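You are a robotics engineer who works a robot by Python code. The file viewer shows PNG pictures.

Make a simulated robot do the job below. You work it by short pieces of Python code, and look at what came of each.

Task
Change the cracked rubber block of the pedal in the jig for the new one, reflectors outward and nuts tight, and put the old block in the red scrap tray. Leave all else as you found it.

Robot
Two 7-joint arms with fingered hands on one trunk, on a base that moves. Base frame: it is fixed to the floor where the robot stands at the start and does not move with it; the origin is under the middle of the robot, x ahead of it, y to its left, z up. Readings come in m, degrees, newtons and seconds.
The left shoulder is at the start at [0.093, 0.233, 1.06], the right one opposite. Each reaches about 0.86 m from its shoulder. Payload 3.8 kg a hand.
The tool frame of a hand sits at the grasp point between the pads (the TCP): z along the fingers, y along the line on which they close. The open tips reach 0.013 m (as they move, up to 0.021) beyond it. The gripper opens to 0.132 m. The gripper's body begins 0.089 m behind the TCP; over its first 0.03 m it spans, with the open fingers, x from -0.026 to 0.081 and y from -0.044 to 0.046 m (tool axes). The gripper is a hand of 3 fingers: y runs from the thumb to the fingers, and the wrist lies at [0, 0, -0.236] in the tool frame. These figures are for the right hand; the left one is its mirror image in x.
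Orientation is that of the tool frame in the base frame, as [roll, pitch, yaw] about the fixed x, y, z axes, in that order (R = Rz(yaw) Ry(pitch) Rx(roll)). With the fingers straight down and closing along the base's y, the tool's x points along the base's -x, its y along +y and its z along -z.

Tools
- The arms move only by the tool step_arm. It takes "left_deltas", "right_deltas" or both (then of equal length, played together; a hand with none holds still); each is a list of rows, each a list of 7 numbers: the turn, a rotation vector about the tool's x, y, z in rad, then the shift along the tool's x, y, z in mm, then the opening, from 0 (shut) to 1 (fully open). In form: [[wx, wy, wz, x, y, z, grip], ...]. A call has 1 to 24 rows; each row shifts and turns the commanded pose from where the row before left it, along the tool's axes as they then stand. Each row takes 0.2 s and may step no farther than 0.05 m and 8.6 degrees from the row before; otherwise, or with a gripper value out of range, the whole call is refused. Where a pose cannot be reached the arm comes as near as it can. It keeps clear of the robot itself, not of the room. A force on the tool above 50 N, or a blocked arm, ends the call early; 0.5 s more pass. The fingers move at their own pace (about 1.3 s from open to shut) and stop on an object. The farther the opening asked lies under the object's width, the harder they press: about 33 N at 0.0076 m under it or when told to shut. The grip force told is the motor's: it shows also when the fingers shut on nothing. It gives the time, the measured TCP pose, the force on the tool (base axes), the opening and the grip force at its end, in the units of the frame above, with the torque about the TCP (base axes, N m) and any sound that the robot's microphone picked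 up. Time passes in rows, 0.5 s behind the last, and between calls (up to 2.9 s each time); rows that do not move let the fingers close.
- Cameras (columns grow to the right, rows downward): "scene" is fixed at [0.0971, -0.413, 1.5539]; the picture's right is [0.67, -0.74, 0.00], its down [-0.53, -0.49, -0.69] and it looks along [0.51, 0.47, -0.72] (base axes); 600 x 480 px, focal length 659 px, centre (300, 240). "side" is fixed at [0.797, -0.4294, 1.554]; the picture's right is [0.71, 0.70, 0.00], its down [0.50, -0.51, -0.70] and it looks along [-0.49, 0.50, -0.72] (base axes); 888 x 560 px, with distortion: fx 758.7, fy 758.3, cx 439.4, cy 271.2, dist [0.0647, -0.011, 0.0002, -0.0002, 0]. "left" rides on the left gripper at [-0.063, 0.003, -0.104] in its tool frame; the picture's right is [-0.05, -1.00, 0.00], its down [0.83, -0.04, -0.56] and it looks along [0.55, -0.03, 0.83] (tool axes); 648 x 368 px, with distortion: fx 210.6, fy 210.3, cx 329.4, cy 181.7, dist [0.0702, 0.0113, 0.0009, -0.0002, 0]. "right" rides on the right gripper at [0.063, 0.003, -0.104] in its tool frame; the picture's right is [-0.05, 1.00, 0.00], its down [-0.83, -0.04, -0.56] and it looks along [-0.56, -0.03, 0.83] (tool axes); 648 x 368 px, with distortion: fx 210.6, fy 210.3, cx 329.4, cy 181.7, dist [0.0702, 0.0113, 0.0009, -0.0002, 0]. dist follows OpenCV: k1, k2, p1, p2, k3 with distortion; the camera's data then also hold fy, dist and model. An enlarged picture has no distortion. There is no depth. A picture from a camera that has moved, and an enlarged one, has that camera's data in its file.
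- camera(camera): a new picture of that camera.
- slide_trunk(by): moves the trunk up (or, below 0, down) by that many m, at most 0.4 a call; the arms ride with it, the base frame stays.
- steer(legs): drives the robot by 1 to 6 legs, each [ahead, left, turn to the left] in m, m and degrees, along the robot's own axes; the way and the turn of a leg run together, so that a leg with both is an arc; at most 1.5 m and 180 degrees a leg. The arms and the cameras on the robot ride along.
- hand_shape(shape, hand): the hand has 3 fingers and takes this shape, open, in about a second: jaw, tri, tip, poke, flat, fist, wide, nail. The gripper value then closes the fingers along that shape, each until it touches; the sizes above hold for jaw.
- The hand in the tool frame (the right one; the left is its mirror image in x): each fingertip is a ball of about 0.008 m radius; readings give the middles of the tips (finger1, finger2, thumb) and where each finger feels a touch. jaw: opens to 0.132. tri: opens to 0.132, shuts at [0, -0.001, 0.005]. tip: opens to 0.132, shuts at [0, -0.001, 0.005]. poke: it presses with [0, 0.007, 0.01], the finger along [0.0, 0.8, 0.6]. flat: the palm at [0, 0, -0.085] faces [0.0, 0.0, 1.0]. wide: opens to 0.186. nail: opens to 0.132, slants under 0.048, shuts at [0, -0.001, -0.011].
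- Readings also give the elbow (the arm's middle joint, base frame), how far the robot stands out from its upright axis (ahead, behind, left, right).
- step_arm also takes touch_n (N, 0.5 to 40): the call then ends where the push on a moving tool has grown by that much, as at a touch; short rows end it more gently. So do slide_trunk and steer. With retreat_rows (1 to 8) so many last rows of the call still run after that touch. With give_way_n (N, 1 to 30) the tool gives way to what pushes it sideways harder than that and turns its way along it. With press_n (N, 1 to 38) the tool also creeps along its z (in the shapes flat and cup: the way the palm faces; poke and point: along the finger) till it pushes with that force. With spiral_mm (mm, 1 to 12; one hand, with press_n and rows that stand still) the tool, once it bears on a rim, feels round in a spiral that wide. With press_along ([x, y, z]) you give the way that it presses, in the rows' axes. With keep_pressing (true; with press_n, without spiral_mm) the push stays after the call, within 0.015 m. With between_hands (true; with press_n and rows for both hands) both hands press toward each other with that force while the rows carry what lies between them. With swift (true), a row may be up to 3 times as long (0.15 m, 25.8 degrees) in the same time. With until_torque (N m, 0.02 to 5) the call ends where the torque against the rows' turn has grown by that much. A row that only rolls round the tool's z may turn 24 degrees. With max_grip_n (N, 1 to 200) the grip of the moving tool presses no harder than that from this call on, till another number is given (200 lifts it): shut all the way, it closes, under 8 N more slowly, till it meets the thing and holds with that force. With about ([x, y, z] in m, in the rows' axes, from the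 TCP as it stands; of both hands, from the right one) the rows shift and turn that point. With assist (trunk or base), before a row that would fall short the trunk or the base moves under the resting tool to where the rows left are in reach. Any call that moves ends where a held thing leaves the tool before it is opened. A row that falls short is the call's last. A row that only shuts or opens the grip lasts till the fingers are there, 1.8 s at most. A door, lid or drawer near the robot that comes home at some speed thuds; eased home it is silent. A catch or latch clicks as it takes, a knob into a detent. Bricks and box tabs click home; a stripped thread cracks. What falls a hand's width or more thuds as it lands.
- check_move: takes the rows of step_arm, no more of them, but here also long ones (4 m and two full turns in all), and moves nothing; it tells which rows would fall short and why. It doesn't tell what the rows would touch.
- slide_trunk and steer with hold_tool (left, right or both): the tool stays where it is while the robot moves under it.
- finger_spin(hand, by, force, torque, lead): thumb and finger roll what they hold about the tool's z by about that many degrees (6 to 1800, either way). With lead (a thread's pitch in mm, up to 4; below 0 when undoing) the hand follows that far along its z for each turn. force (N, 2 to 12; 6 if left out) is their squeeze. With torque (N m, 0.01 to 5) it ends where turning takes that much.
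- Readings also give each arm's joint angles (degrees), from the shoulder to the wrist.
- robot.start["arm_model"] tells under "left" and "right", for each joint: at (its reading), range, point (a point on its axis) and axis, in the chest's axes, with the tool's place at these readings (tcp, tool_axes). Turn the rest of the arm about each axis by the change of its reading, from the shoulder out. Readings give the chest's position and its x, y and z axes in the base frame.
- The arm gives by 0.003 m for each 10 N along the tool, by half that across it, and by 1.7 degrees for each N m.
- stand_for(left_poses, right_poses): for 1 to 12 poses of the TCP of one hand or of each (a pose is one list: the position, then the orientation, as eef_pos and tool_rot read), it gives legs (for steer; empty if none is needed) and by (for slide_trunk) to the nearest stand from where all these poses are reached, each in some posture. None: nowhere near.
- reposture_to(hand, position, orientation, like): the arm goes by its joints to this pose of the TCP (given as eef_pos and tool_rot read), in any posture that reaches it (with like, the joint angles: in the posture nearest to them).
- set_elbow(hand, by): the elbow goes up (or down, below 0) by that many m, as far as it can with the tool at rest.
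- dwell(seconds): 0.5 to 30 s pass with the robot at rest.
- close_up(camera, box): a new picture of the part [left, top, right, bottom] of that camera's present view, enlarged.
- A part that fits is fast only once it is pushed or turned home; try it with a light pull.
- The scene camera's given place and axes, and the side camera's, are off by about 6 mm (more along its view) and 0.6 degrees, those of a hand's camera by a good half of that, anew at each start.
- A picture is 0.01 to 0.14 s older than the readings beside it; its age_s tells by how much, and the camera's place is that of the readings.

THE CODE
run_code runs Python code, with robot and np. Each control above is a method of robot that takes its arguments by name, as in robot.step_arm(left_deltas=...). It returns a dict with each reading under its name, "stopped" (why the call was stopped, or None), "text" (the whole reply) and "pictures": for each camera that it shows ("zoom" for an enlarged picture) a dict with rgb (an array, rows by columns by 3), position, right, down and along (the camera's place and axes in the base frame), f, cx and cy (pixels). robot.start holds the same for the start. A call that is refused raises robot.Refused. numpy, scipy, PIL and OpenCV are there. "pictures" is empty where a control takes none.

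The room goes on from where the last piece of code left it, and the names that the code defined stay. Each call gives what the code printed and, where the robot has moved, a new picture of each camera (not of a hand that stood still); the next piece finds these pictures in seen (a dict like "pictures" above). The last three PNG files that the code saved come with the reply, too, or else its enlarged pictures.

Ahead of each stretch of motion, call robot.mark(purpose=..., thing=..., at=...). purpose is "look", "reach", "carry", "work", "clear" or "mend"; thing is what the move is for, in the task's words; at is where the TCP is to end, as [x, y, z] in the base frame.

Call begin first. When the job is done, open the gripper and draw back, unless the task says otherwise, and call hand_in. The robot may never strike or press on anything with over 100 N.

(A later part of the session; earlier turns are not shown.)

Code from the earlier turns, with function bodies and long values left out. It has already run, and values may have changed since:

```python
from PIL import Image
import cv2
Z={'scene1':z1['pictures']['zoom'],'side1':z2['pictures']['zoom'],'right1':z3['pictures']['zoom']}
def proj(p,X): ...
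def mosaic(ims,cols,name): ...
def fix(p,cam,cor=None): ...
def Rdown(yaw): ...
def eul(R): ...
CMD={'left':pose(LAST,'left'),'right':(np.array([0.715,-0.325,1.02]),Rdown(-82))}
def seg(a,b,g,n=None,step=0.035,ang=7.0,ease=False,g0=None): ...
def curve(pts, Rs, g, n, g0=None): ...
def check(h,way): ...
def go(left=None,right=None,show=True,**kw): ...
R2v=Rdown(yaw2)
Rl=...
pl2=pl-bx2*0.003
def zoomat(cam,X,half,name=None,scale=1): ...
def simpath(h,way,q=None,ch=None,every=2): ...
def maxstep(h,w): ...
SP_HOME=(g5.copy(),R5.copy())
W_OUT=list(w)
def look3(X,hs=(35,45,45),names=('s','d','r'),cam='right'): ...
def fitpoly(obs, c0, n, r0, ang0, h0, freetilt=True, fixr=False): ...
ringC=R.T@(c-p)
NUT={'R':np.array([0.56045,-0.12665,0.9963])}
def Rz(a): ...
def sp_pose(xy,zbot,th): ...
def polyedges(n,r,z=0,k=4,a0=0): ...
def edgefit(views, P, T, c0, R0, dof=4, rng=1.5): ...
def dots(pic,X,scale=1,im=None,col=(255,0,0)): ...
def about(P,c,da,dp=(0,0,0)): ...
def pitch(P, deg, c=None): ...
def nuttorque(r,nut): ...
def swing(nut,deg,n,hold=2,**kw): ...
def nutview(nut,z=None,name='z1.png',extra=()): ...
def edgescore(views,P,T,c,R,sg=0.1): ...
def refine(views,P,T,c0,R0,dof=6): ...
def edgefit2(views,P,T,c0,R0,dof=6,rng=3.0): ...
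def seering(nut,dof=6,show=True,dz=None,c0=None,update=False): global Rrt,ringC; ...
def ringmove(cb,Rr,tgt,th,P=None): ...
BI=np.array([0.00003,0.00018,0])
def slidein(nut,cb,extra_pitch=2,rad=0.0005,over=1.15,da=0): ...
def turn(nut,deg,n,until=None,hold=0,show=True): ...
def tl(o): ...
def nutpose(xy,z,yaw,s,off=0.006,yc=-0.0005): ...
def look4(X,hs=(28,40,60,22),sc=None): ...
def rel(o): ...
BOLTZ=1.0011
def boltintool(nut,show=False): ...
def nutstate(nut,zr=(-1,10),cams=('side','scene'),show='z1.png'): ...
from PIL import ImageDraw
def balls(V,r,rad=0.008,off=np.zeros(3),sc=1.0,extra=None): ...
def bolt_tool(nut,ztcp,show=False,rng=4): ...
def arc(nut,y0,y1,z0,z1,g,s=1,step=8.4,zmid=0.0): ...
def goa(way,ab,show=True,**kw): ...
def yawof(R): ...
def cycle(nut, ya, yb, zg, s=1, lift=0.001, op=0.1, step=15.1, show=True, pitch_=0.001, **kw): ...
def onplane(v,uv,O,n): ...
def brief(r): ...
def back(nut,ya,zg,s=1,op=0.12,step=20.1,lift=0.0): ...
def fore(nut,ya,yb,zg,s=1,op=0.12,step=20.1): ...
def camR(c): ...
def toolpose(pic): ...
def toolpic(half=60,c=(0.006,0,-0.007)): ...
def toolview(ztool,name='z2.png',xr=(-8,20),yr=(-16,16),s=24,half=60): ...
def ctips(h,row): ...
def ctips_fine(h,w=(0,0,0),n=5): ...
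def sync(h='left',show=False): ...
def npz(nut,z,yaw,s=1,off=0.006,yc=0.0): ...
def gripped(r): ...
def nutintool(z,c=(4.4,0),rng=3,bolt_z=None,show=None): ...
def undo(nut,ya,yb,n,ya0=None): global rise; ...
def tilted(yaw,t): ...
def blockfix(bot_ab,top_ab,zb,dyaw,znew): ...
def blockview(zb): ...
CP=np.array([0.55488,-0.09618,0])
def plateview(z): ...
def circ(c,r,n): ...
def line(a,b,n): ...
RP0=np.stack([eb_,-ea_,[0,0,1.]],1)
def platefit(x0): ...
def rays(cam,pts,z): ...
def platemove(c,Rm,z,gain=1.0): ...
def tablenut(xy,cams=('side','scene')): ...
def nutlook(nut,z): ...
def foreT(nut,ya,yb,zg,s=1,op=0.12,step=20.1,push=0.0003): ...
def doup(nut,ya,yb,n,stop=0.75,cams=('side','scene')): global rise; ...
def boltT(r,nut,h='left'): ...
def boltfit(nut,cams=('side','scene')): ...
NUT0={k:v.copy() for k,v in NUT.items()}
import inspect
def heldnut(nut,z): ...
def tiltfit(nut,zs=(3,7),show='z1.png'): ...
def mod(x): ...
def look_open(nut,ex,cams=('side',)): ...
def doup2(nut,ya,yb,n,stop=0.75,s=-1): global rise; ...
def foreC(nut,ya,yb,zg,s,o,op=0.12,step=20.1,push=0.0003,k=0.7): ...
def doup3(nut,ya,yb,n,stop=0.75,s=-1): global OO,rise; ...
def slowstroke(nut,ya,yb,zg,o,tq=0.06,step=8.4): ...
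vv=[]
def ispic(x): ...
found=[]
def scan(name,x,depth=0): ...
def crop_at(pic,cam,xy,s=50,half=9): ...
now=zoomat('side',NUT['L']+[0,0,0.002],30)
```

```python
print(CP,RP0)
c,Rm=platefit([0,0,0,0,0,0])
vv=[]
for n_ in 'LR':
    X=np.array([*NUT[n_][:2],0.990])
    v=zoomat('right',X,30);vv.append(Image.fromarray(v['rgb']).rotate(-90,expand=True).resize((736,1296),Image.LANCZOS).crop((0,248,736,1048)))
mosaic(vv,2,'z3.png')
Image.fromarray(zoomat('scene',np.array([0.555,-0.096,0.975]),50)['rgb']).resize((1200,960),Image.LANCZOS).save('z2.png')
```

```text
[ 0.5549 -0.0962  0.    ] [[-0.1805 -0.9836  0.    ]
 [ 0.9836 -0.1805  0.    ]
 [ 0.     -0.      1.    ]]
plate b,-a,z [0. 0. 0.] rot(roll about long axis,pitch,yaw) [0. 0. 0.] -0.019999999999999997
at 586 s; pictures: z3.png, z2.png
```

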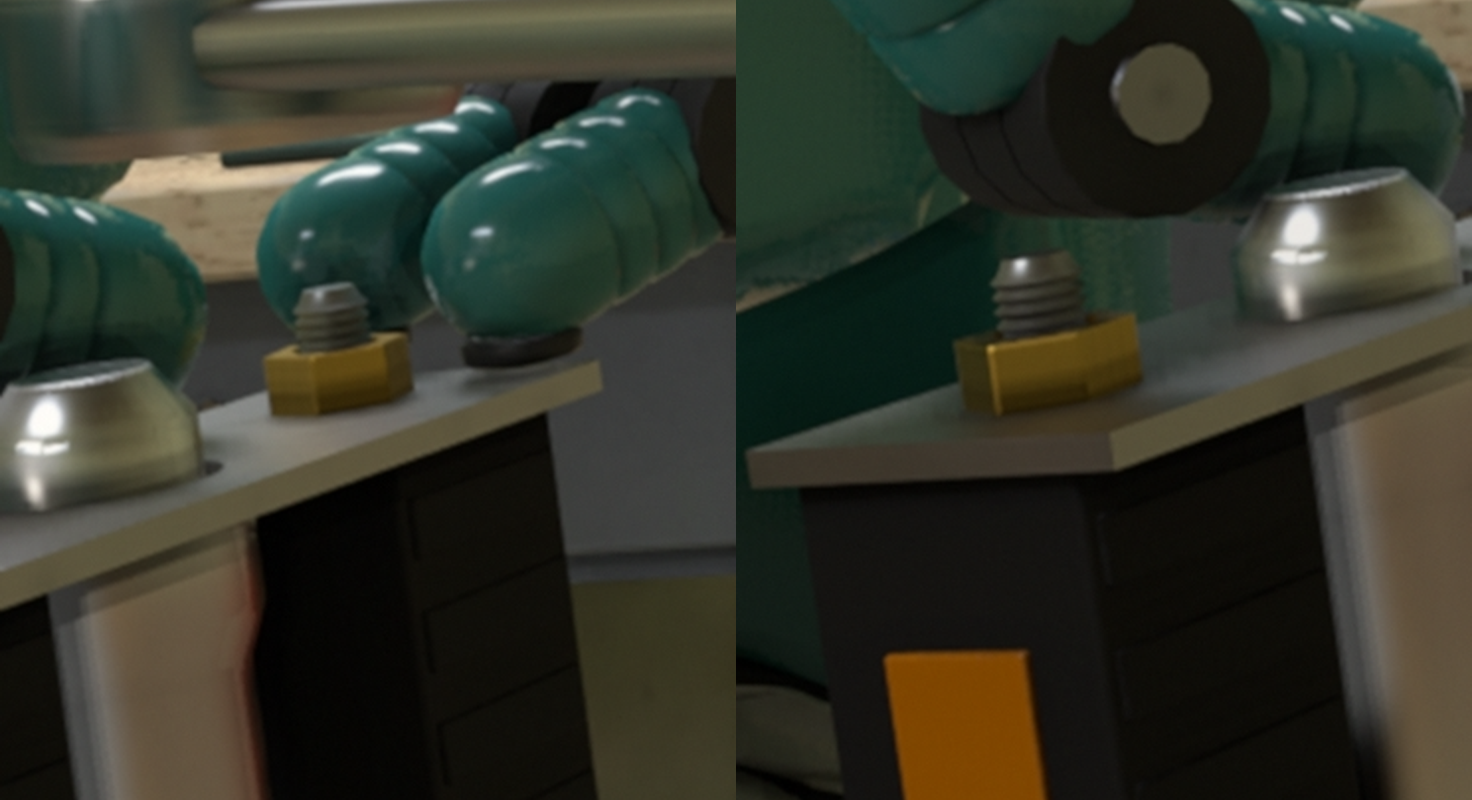

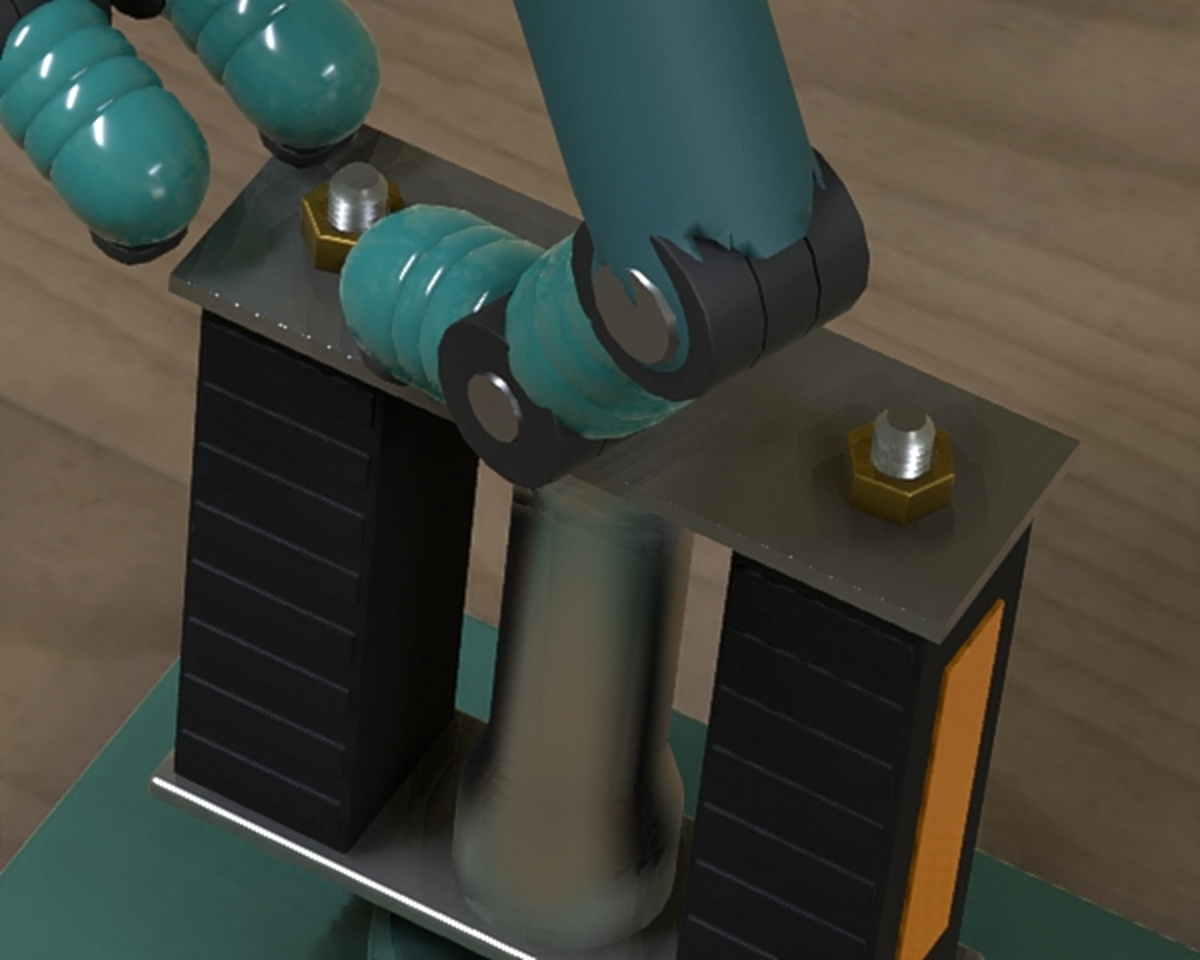

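```python
c,Rm=platefit([0,0,991.6,0,0,0])
ims=[];rise=0.2
w=[npz('L',0.9896,176,-1)+(0.11,),npz('L',0.9893,176,-1)+(0.08,),npz('L',0.9893,176,-1)+(0.0,),npz('L',0.9893,176,-1)+(0.0,)]
r=go(left=w,max_grip_n=12,show=False);brief(r);sync();o,im=nutintool(-6.9,c=(-7.6,-0.6),rng=1.5);print(o,'boltT',round(boltT(r,'L'),3))
w=arc('L',176,144,0.9893,0.9892,0.0,-1,4.01);w+=[w[-1]]*2
r=goa(w,[-0.006,0,0],show=False,until_torque=0.08);brief(r);sync()
o,im=nutintool(-6.9,c=(-7.6,-0.6),rng=1.5);print('yaw',yawof(CMD['left'][1]),o,'boltT',round(boltT(r,'L'),3),r.get('left_mean force'))
mosaic([toolview(-6.9,None,xr=(-22,6),s=18),im],2,'z2.png');print(nutstate('L',zr=(-0.6,1.4),cams=('side',),show='z3.png'))
```

```text
plate b,-a,z [  3.5    0.73 990.45] rot(roll about long axis,pitch,yaw) [ 2.44 -0.23  0.29] -0.3786621167397317
t 588.5 None z 0.9893 err [-0.4 -0.4  0.8] F [-0.5, -0.2, 1.2] M [0.07, 0.0, 0.04] w 0.0014 touch [(-8.4, 6.3, -4.9), None, (-4.2, -5.1, -3.8)] []
[-8.3, -0.3, 2.0, 0.28] boltT 0.038
t 590.6 None z 0.9892 err [-0.2 -0.   1.2] F [-0.3, -0.7, -0.3] M [0.0, 0.02, 0.05] w 0.0001 touch [(-9.9, 6.4, -3.5), None, (-5.2, -5.7, -2.9)] []
yaw 144.0 [-9.0, 0.0, -9.0, 0.32] boltT 0.062 [0.1, -1.96, 0.99]
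nut L rise mm 0.6 corner angle 33.0 score 0.47
(np.float64(0.6000000000000001), np.float64(33.0))
at 591 s; pictures: scene, left, side, z2.png, z3.png
```

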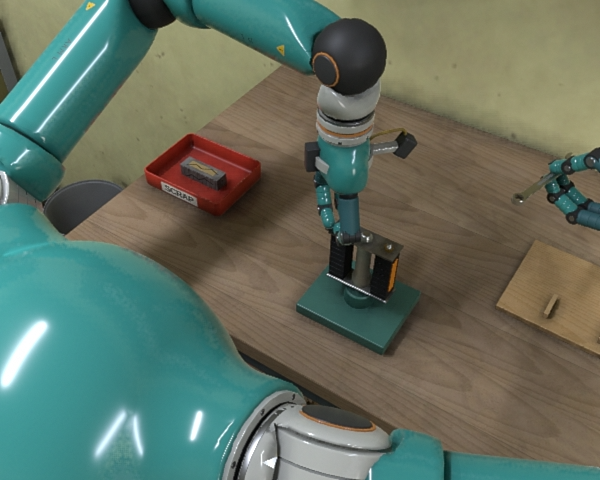

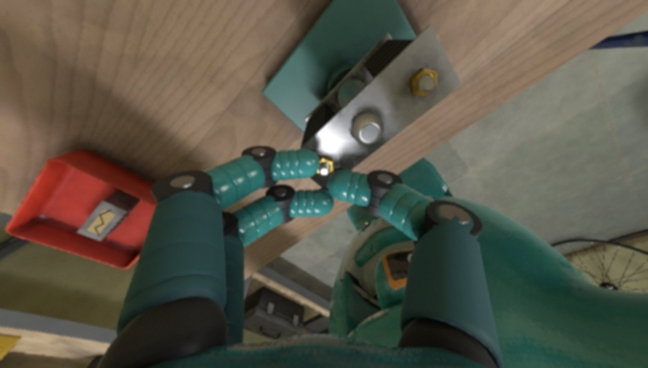

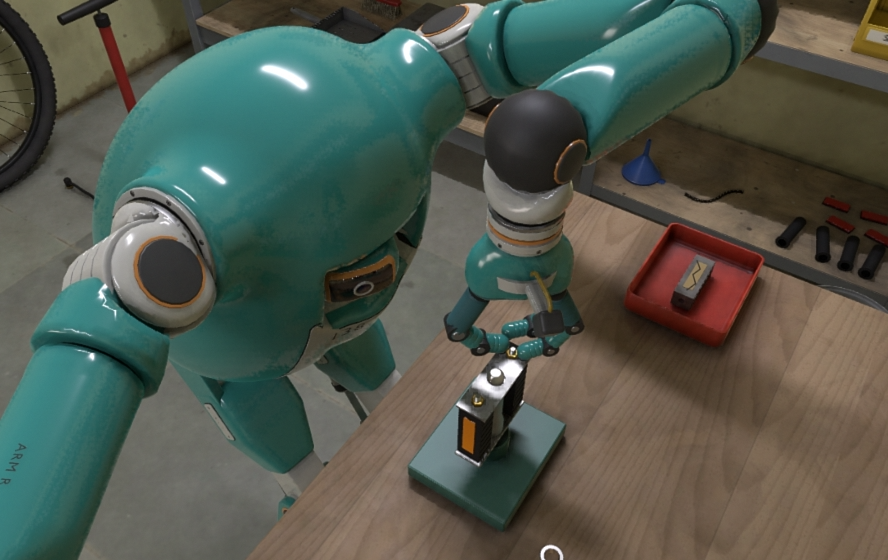

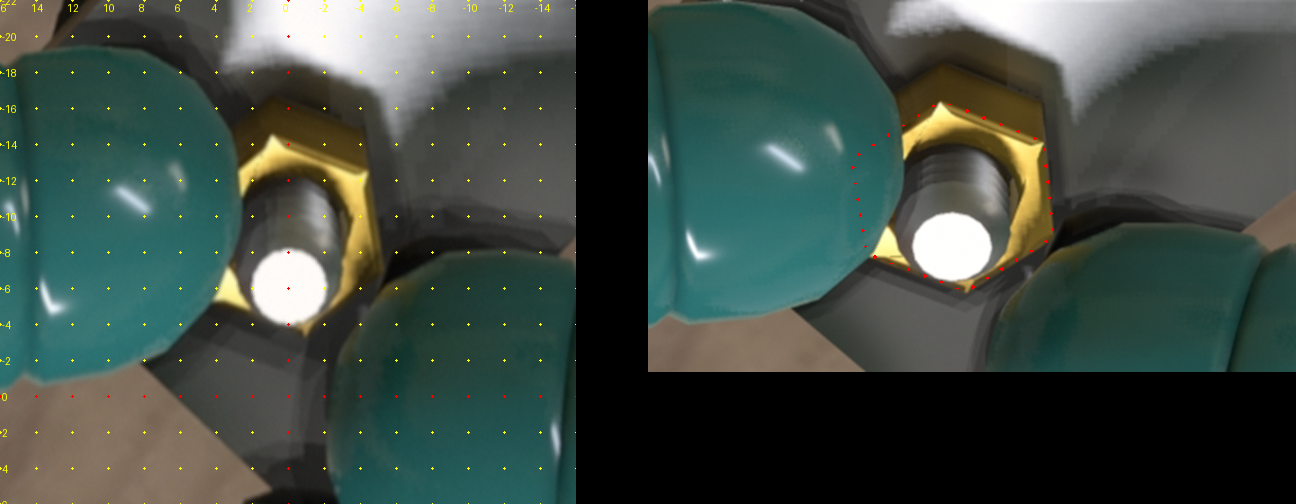

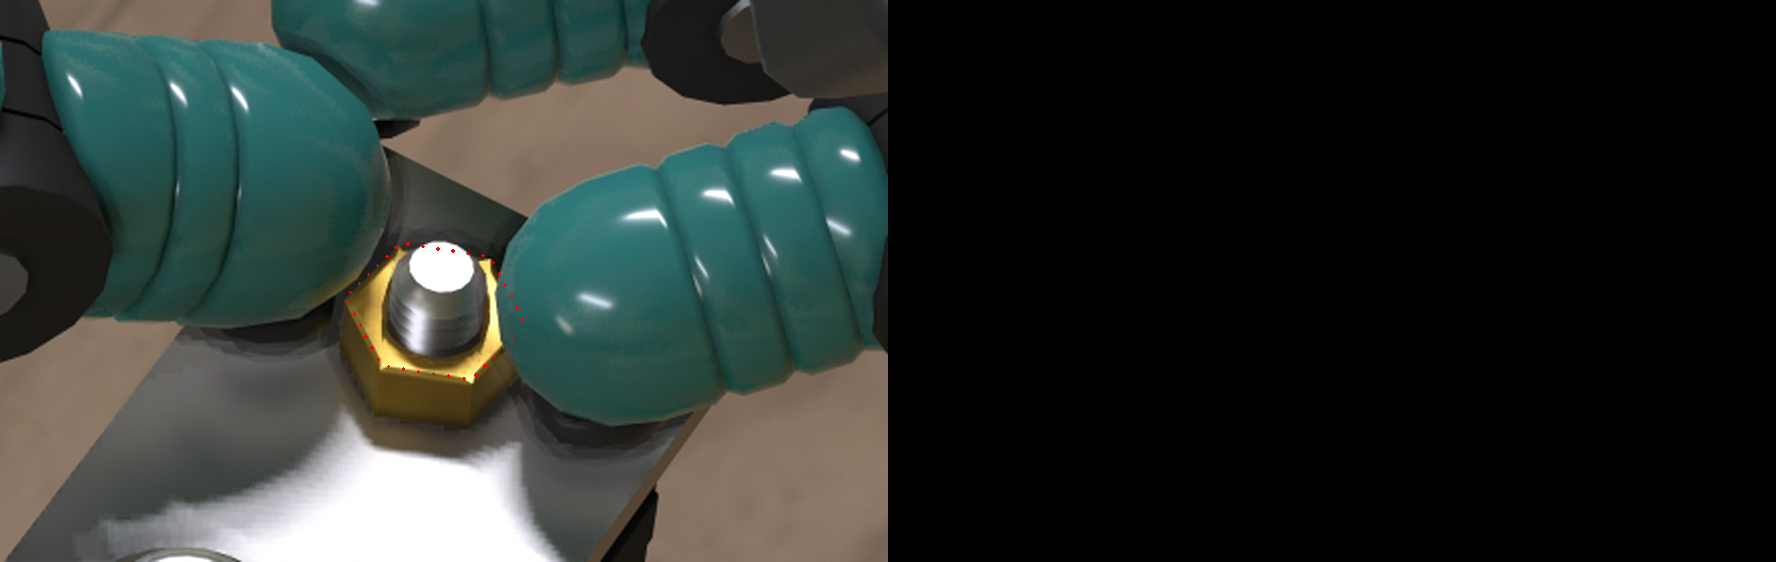

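```python
w=arc('L',144,112,0.9892,0.9891,0.0,-1,4.01);w+=[w[-1]]*2
r=goa(w,[-0.006,0,0],show=False,until_torque=0.06);brief(r);sync()
o,im=nutintool(-6.9,c=(-8.2,-0.3),rng=1.5);print('yaw',yawof(CMD['left'][1]),o,'boltT',round(boltT(r,'L'),3),r.get('left_mean force'))
mosaic([toolview(-6.9,None,xr=(-22,6),s=18),im],2,'z2.png');print(nutstate('L',zr=(-0.6,1.4),cams=('side',),show='z3.png'));boltfit('L',('side',));boltfit('R')
```

```text
t 592.7 None z 0.9891 err [-0.2  1.  -0.1] F [-2.2, 0.3, 1.6] M [-0.03, 0.01, 0.01] w 0.0001 touch [(-7.1, 5.6, -3.2), None, (-4.3, -4.1, -4.1)] []
yaw 112.0 [-8.6, -0.1, 17.0, 0.3] boltT 0.021 [-2.51, 1.26, 0.82]
nut L rise mm 0.6 corner angle 34.0 score 0.34
(np.float64(0.6000000000000001), np.float64(34.0))
bolt L shift [ 0.02 -0.01] 0.59
bolt R shift [ 0.02 -0.05] 0.7
at 593 s; pictures: scene, left, side, z2.png, z3.png
```

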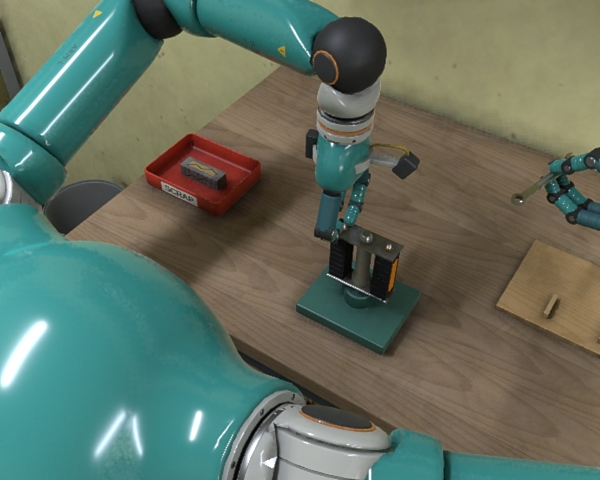

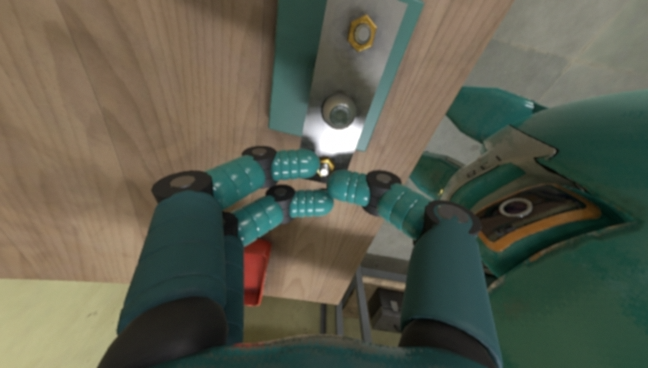

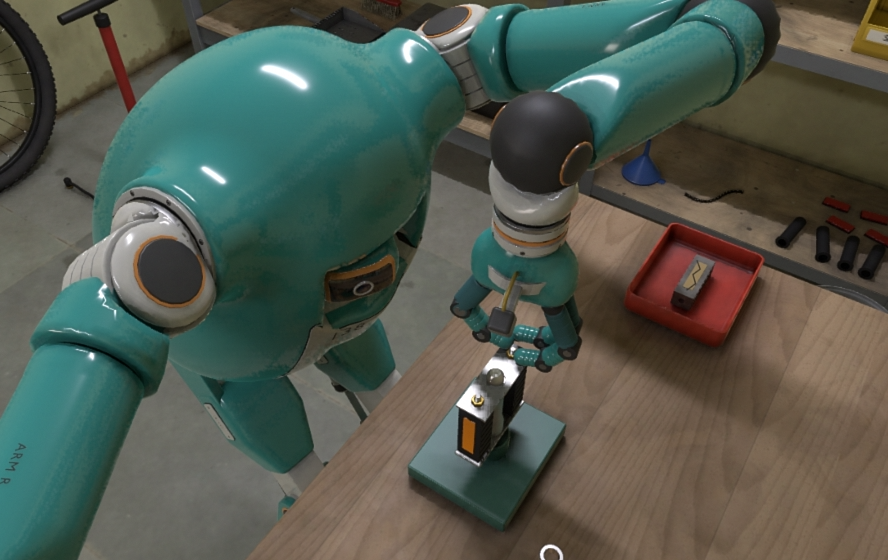

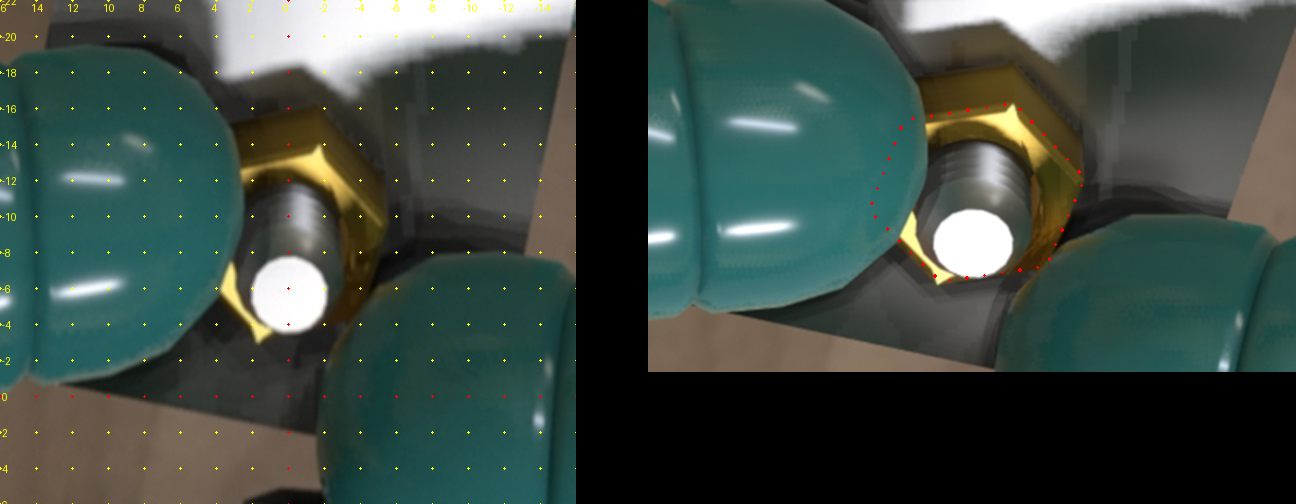

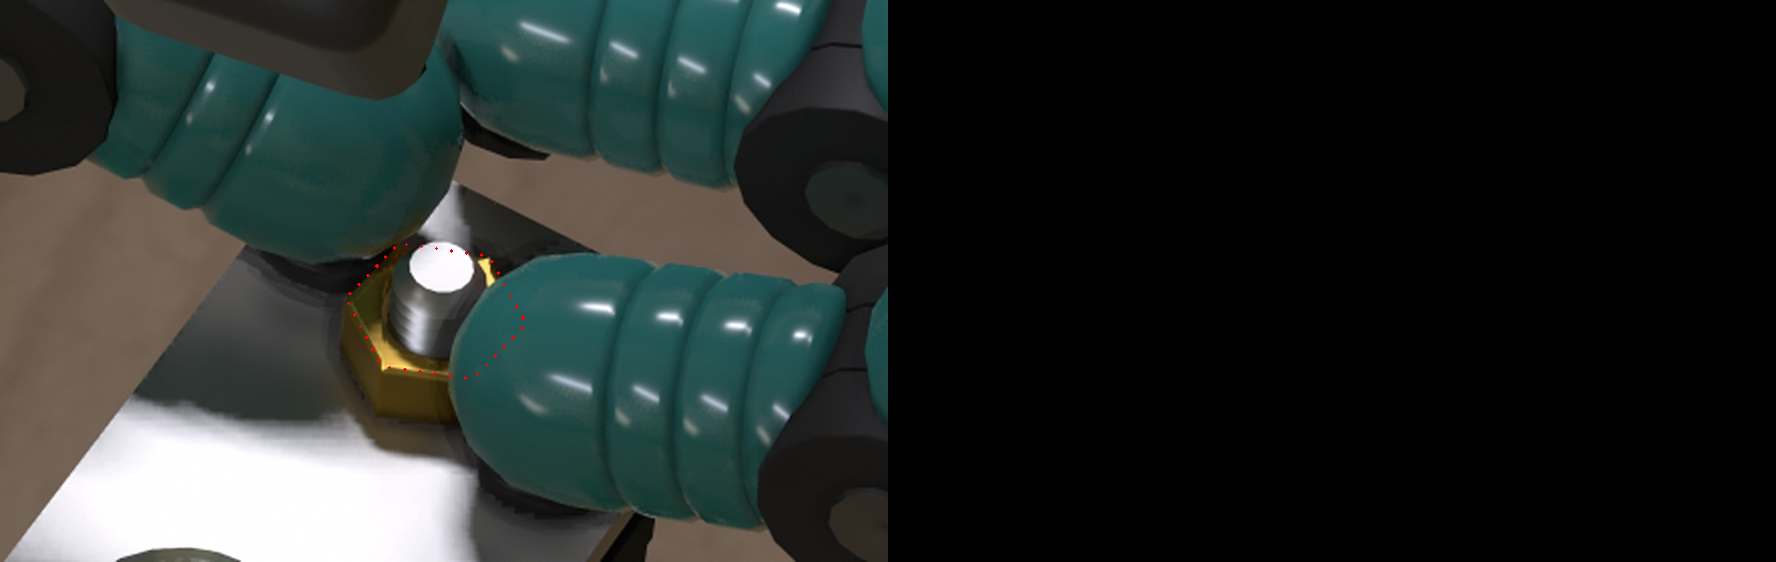

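```python
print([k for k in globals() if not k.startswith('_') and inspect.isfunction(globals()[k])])
for q in W_OUT: print(np.round(q[0],3),np.round(eul(q[1])),q[2])
print(SP_HOME,pl2,Rl,R2v)
```

```text
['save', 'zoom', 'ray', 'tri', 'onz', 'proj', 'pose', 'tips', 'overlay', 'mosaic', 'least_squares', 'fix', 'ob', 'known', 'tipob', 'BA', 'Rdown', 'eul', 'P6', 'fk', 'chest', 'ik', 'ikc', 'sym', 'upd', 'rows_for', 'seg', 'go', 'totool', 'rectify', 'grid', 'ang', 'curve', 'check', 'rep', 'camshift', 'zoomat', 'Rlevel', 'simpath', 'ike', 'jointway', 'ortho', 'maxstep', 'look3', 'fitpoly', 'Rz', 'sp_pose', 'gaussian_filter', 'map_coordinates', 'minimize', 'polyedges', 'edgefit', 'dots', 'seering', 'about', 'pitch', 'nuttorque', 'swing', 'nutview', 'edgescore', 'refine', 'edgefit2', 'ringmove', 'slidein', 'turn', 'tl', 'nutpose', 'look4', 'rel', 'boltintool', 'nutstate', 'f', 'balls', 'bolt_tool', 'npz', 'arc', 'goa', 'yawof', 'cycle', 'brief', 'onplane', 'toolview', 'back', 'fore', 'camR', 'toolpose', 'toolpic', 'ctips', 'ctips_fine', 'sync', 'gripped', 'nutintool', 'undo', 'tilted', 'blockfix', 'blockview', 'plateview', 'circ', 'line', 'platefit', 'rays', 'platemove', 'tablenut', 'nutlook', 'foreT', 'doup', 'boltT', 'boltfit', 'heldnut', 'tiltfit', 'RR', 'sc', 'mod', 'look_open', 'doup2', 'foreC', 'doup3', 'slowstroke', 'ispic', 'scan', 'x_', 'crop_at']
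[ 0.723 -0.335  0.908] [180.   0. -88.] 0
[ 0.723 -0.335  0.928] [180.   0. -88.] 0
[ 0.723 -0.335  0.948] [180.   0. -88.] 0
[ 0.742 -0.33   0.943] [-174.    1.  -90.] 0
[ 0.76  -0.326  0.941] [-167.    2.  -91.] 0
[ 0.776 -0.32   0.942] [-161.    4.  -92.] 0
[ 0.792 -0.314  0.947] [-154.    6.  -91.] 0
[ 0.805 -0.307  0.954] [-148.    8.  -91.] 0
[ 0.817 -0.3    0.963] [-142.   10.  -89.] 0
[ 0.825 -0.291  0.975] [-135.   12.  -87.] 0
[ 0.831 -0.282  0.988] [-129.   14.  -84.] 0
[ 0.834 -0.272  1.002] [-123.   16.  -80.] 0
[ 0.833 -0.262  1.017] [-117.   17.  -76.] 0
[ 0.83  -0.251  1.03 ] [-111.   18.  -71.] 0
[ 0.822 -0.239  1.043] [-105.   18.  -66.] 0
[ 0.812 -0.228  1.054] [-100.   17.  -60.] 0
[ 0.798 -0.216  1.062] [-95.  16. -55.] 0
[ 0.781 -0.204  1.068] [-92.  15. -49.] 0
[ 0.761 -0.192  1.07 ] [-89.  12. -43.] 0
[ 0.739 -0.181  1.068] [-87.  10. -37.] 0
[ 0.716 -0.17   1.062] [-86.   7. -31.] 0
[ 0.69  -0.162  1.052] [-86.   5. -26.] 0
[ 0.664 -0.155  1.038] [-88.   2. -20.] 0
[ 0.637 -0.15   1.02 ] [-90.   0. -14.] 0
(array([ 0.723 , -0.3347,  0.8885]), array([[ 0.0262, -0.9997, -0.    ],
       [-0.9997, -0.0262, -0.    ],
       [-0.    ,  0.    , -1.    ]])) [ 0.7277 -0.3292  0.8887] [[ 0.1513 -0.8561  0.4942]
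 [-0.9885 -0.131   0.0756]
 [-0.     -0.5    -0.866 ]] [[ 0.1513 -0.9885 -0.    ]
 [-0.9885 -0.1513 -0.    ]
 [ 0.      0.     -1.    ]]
at 593 s; pictures: none, as the robot has not moved
```

```python
pL,RL=CMD['left'];p1=pL+[0,0,0.014]
PK=(np.array([0.47,0.17,1.06]),Rdown(165))
wL=[(pL,RL,0.13),(pL+[0,0,0.004],RL,0.13),(p1,RL,0.13)]+curve([p1,p1+[0,0.005,0.05],[0.52,0.05,1.075],PK[0]],(RL,PK[1]),0.3,10,g0=0.13)
P0r=CMD['right'];T1=sp_pose(NUT['L'][:2]+BI[:2],NUT['L'][2]+0.010,33.5)
wR=[(P0r[0],P0r[1],0)]*5+curve([P0r[0],P0r[0]+[-0.04,0.05,0.005],T1[0]+[0.03,-0.03,0.025],T1[0]+[0,0,0.004]],(P0r[1],T1[1]),0,11)+[(T1[0],T1[1],0)]*2
for q in wR[5:]: print(np.round(q[0],3),'ring',np.round(q[0]+q[1]@ringC,3))
print(maxstep(wR) if False else '',check('left',wL),check('right',wR));simpath('right',wR[5:],every=2);simpath('left',wL,every=4)
```

```text
[ 0.765 -0.206  1.031] ring [ 0.687 -0.198  1.035]
[ 0.751 -0.188  1.032] ring [ 0.673 -0.185  1.036]
[ 0.736 -0.169  1.032] ring [ 0.657 -0.17   1.036]
[ 0.719 -0.148  1.032] ring [ 0.641 -0.154  1.036]
[ 0.702 -0.127  1.031] ring [ 0.625 -0.138  1.036]
[ 0.685 -0.106  1.03 ] ring [ 0.609 -0.122  1.035]
[ 0.669 -0.086  1.028] ring [ 0.593 -0.106  1.033]
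[ 0.654 -0.067  1.025] ring [ 0.579 -0.092  1.03 ]
[ 0.64  -0.051  1.022] ring [ 0.567 -0.081  1.027]
[ 0.628 -0.037  1.017] ring [ 0.557 -0.071  1.023]
[ 0.618 -0.027  1.012] ring [ 0.55  -0.065  1.018]
[ 0.618 -0.027  1.008] ring [ 0.55  -0.065  1.014]
[ 0.618 -0.027  1.008] ring [ 0.55  -0.065  1.014]
 every row is in reach
left fingertips at the last pose, as now bent (base frame): [[0.485, 0.178, 1.069], [0.459, 0.176, 1.073], [0.468, 0.161, 1.071]] every row is in reach
right fingertips at the last pose, as now bent (base frame): [[0.625, -0.016, 0.999], [0.605, -0.029, 1.0], [0.616, -0.022, 1.015]]
0 [ 0.765 -0.206  1.031] [ 74.  79. -31.  81. -19.  68. -76.] 0.0 elbow [ 0.48 -0.53  1.01] wrist [ 0.76 -0.44  1.06]
2 [ 0.736 -0.169  1.032] [ 76.  77. -32.  85. -19.  70. -74.] 0.0 elbow [ 0.49 -0.52  1.01] wrist [ 0.76 -0.4   1.06]
4 [ 0.702 -0.127  1.031] [ 78.  73. -34.  89. -21.  69. -73.] 0.0 elbow [ 0.5 -0.5  1. ] wrist [ 0.76 -0.36  1.06]
6 [ 0.669 -0.086  1.028] [ 81.  69. -37.  93. -22.  69. -71.] 0.0 elbow [ 0.52 -0.48  0.99] wrist [ 0.75 -0.31  1.05]
8 [ 0.64  -0.051  1.022] [ 84.  64. -39.  94. -23.  71. -71.] 0.0 elbow [ 0.54 -0.46  0.98] wrist [ 0.75 -0.26  1.05]
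10 [ 0.618 -0.027  1.012] [ 86.  59. -42.  92. -24.  74. -71.] 0.0 elbow [ 0.55 -0.43  0.97] wrist [ 0.75 -0.22  1.04]
12 [ 0.618 -0.027  1.008] [ 86.  59. -42.  92. -24.  74. -72.] 0.0 elbow [ 0.55 -0.43  0.97] wrist [ 0.75 -0.22  1.03]
0 [ 0.546 -0.06   0.989] [139.  37. -71. 103. -66.  95. -65.] 0.0 elbow [0.54 0.24 1.19] wrist [ 0.55 -0.06  1.23]
4 [ 0.543 -0.046  1.03 ] [143.  40. -69. 101. -61.  98. -56.] 0.0 elbow [0.52 0.25 1.21] wrist [ 0.54 -0.05  1.27]
8 [0.518 0.039 1.061] [146.  56. -69. 112. -53. 100. -38.] 0.0 elbow [0.48 0.33 1.23] wrist [0.52 0.04 1.3 ]
12 [0.47 0.17 1.06] [146.  83. -68. 127. -46. 103. -27.] 0.0 elbow [0.39 0.44 1.21] wrist [0.47 0.17 1.3 ]
at 593 s; pictures: scene, side
```

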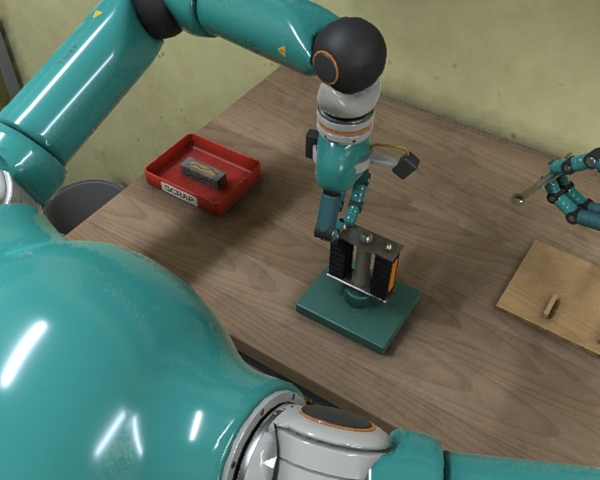

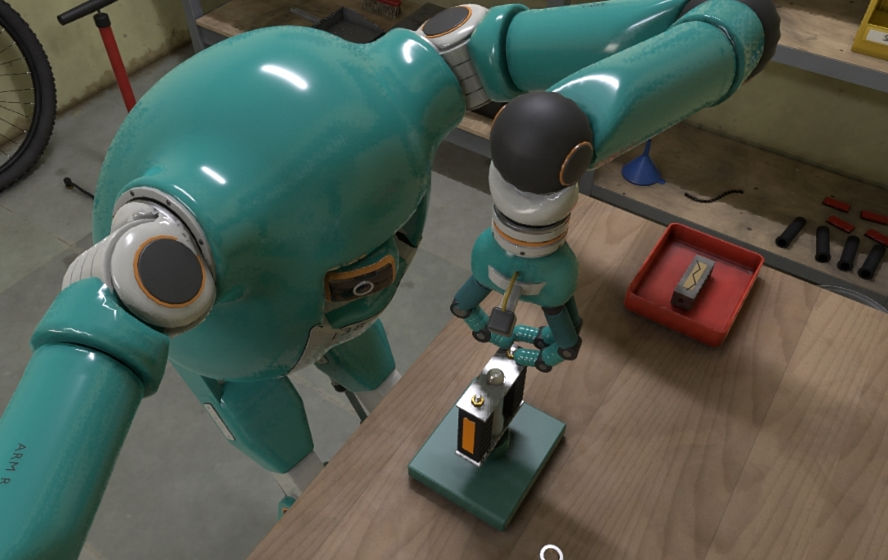

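```python
robot.mark(purpose='carry',thing='spanner onto the left nut',at=[float(x) for x in T1[0]-[0,0,0.014]])
r=go(left=wL,right=wR);sync('right',True);print(r['right_elbow'])
cb,Rr=seering('L',update=True)
```

```text
t 597.3 stopped: None
  left [0.4714, 0.1682, 1.0578] [-179.6, 0.0, 164.8] F [-0.1, 0.8, 0.2] M [0.03, 0.0, -0.02] w 0.0382 gf 0.1 q [144.4, 83.5, -66.9, 127.1, -46.5, 102.8, -27.5]
   err mm [ 1.4 -1.8 -2.2] deg [-0.4  0.1 -0.2]
   tips [[-0.0127, 0.028, -0.0118], [0.012, 0.0277, -0.0111], [0.0004, -0.0291, -0.0119]] touch None meanF None
  right [0.6161, -0.0258, 1.0071] [-96.7, 2.6, 34.4] F [1.1, -0.3, -0.7] M [0.02, -0.02, -0.04] w 0.0007 gf 16.7 q [85.3, 57.9, -41.1, 92.5, -25.5, 74.4, -70.9]
   err mm [-1.9  1.1 -0.8] deg [-0.2 -0.2  0.2]
   tips [[0.0123, 0.0066, 0.0049], [-0.0117, 0.0073, 0.0055], [-0.0001, -0.0077, 0.003]] touch [[0.012, 0.0018, 0.0034], [-0.0107, 0.0015, 0.0036], [0.0008, -0.0025, 0.0038]] meanF None
  sync right cmd drift [ 0.   1.2 -0.8] reading-cmd [-1.9 -0.   0. ]
[0.5508, -0.4331, 0.9685]
ring bottom xy off [ 0.07 -1.81] above nut top 11.61 ang 34.8 normal [0.03  0.027 0.999] | in tool [-78.2  -4.9   2.6]
at 597 s; pictures: scene, right, left, side, z1.png, z2.png
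```

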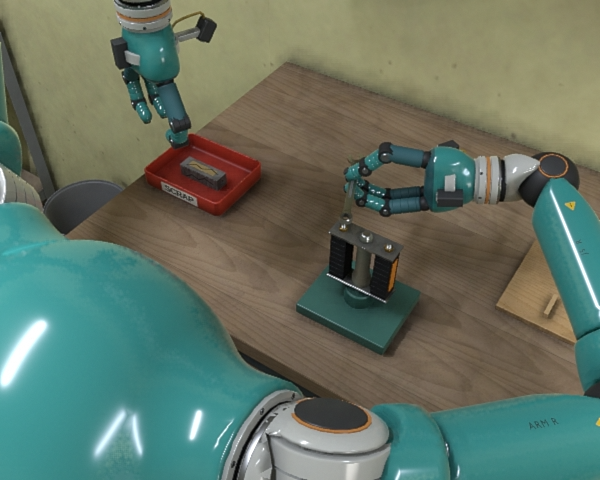

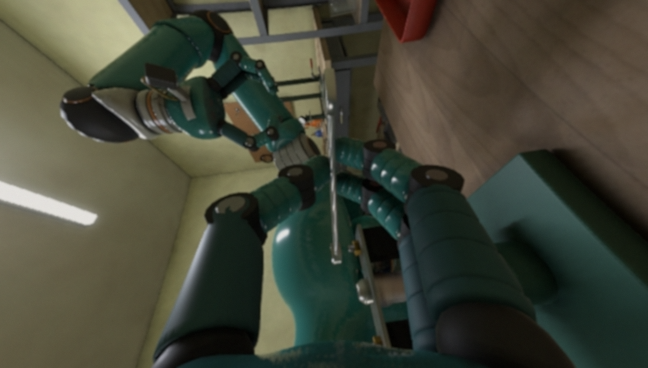

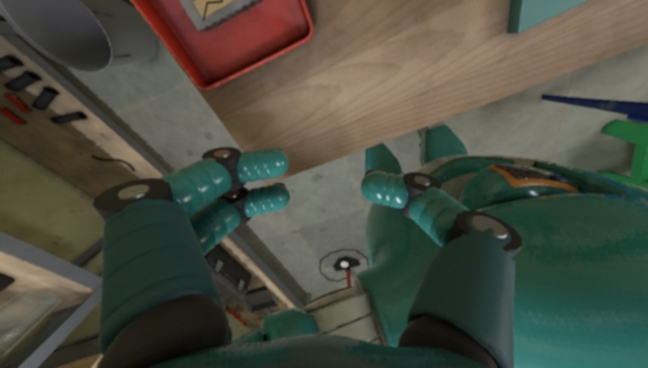

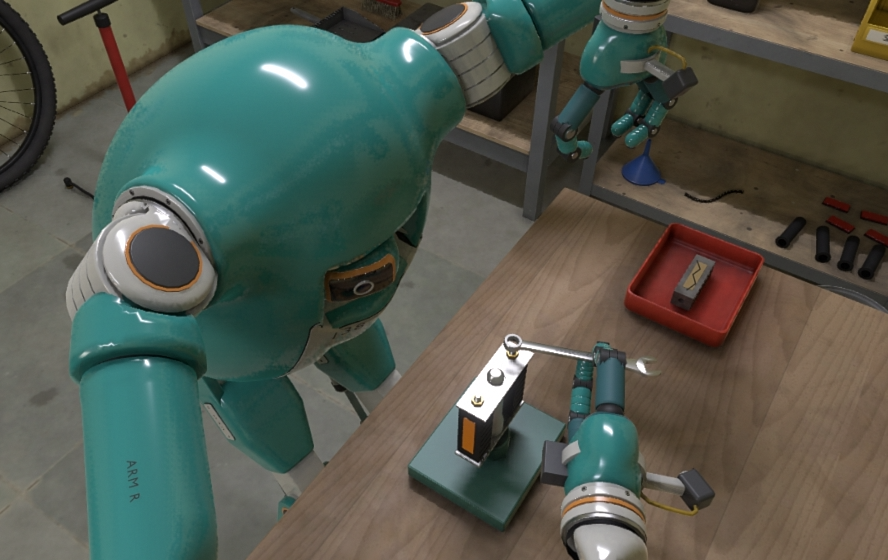

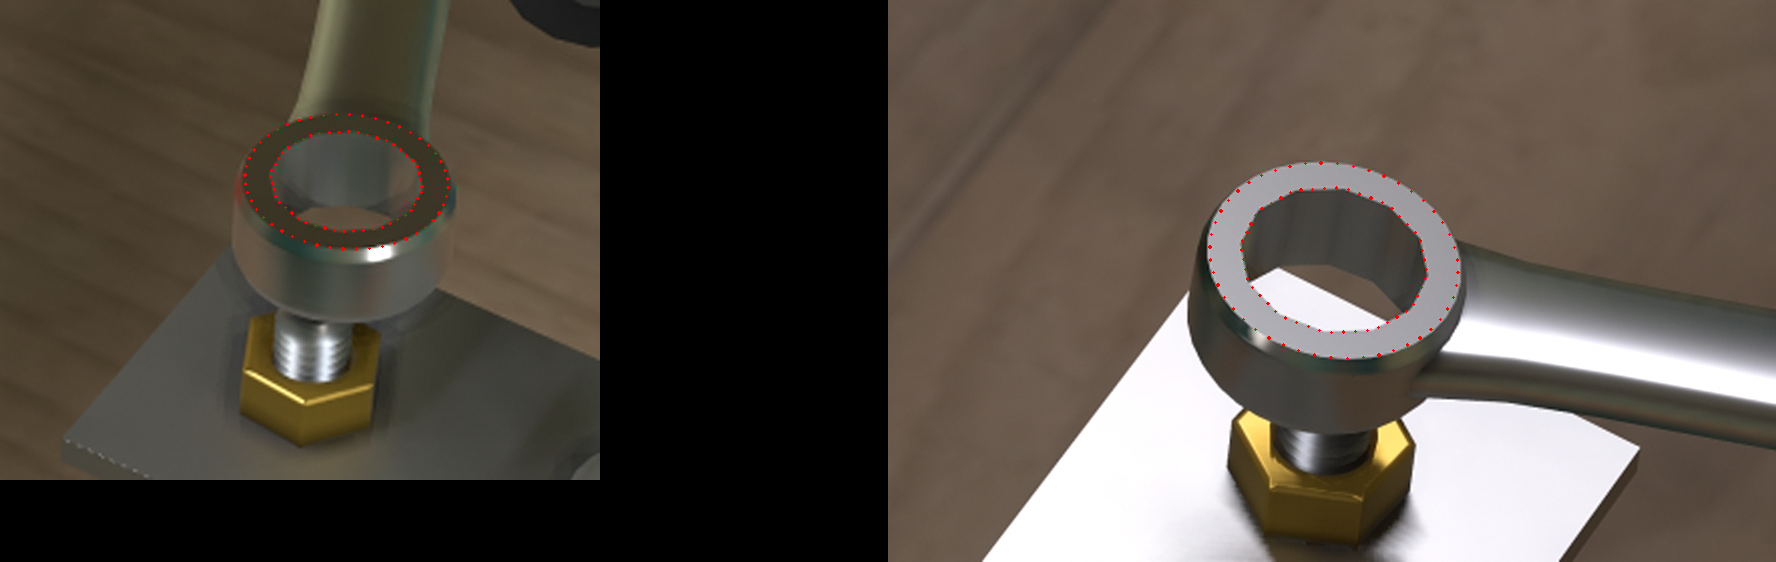

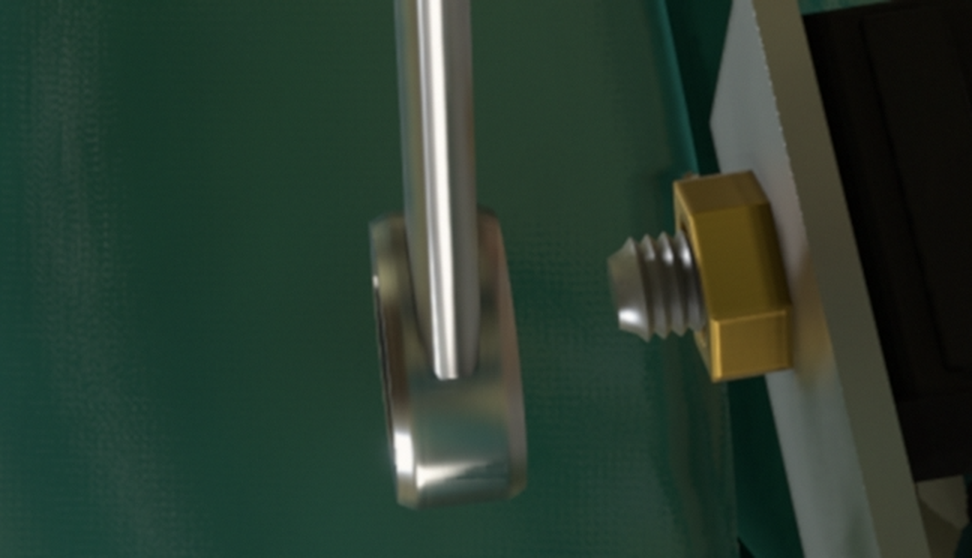

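```python
print(nutstate('L',zr=(-0.6,1.0),show=None))
T=ringmove(cb,Rr,NUT['L']+BI+[0,0,0.0015],33.5);P=CMD['right']
mid=ringmove(cb,Rr,NUT['L']+BI+[0,0,0.0075],33.5)
w=seg(P,mid,0,n=2)+seg(mid,T,0,n=3)+[(T[0],T[1],0)]*2
r=go(right=w);sync('right',True)
cb,Rr=seering('L',update=True)
```

```text
nut L rise mm -0.05 corner angle 32.0 score 0.74
(np.float64(-0.04999999999999993), np.float64(32.0))
t 598.8 stopped: None
  right [0.619, -0.0253, 0.9986] [-96.3, 0.2, 33.5] F [-0.2, 0.4, -1.2] M [0.01, 0.01, -0.01] w 0.0007 gf 16.8 q [83.8, 57.8, -40.3, 92.9, -26.3, 73.4, -73.4]
   err mm [ 0.1  0.  -1.5] deg [-0.1 -0.2  0.6]
   tips [[0.0123, 0.0066, 0.0049], [-0.0117, 0.0073, 0.0055], [-0.0001, -0.0077, 0.003]] touch [[0.0124, 0.0012, 0.0043], [-0.0107, 0.002, 0.0039], [-0.0006, -0.0023, 0.0037]] meanF [0.43, 0.07, -0.52]
  sync right cmd drift [-0.   0.1 -0.1] reading-cmd [ 0.2 -0.  -1.4]
ring bottom xy off [ 2.1  -0.19] above nut top 1.69 ang 33.4 normal [-0.002 -0.003  1.   ] | in tool [-78.4  -6.7   2.5]
at 599 s; pictures: scene, right, side, z1.png, z2.png
```

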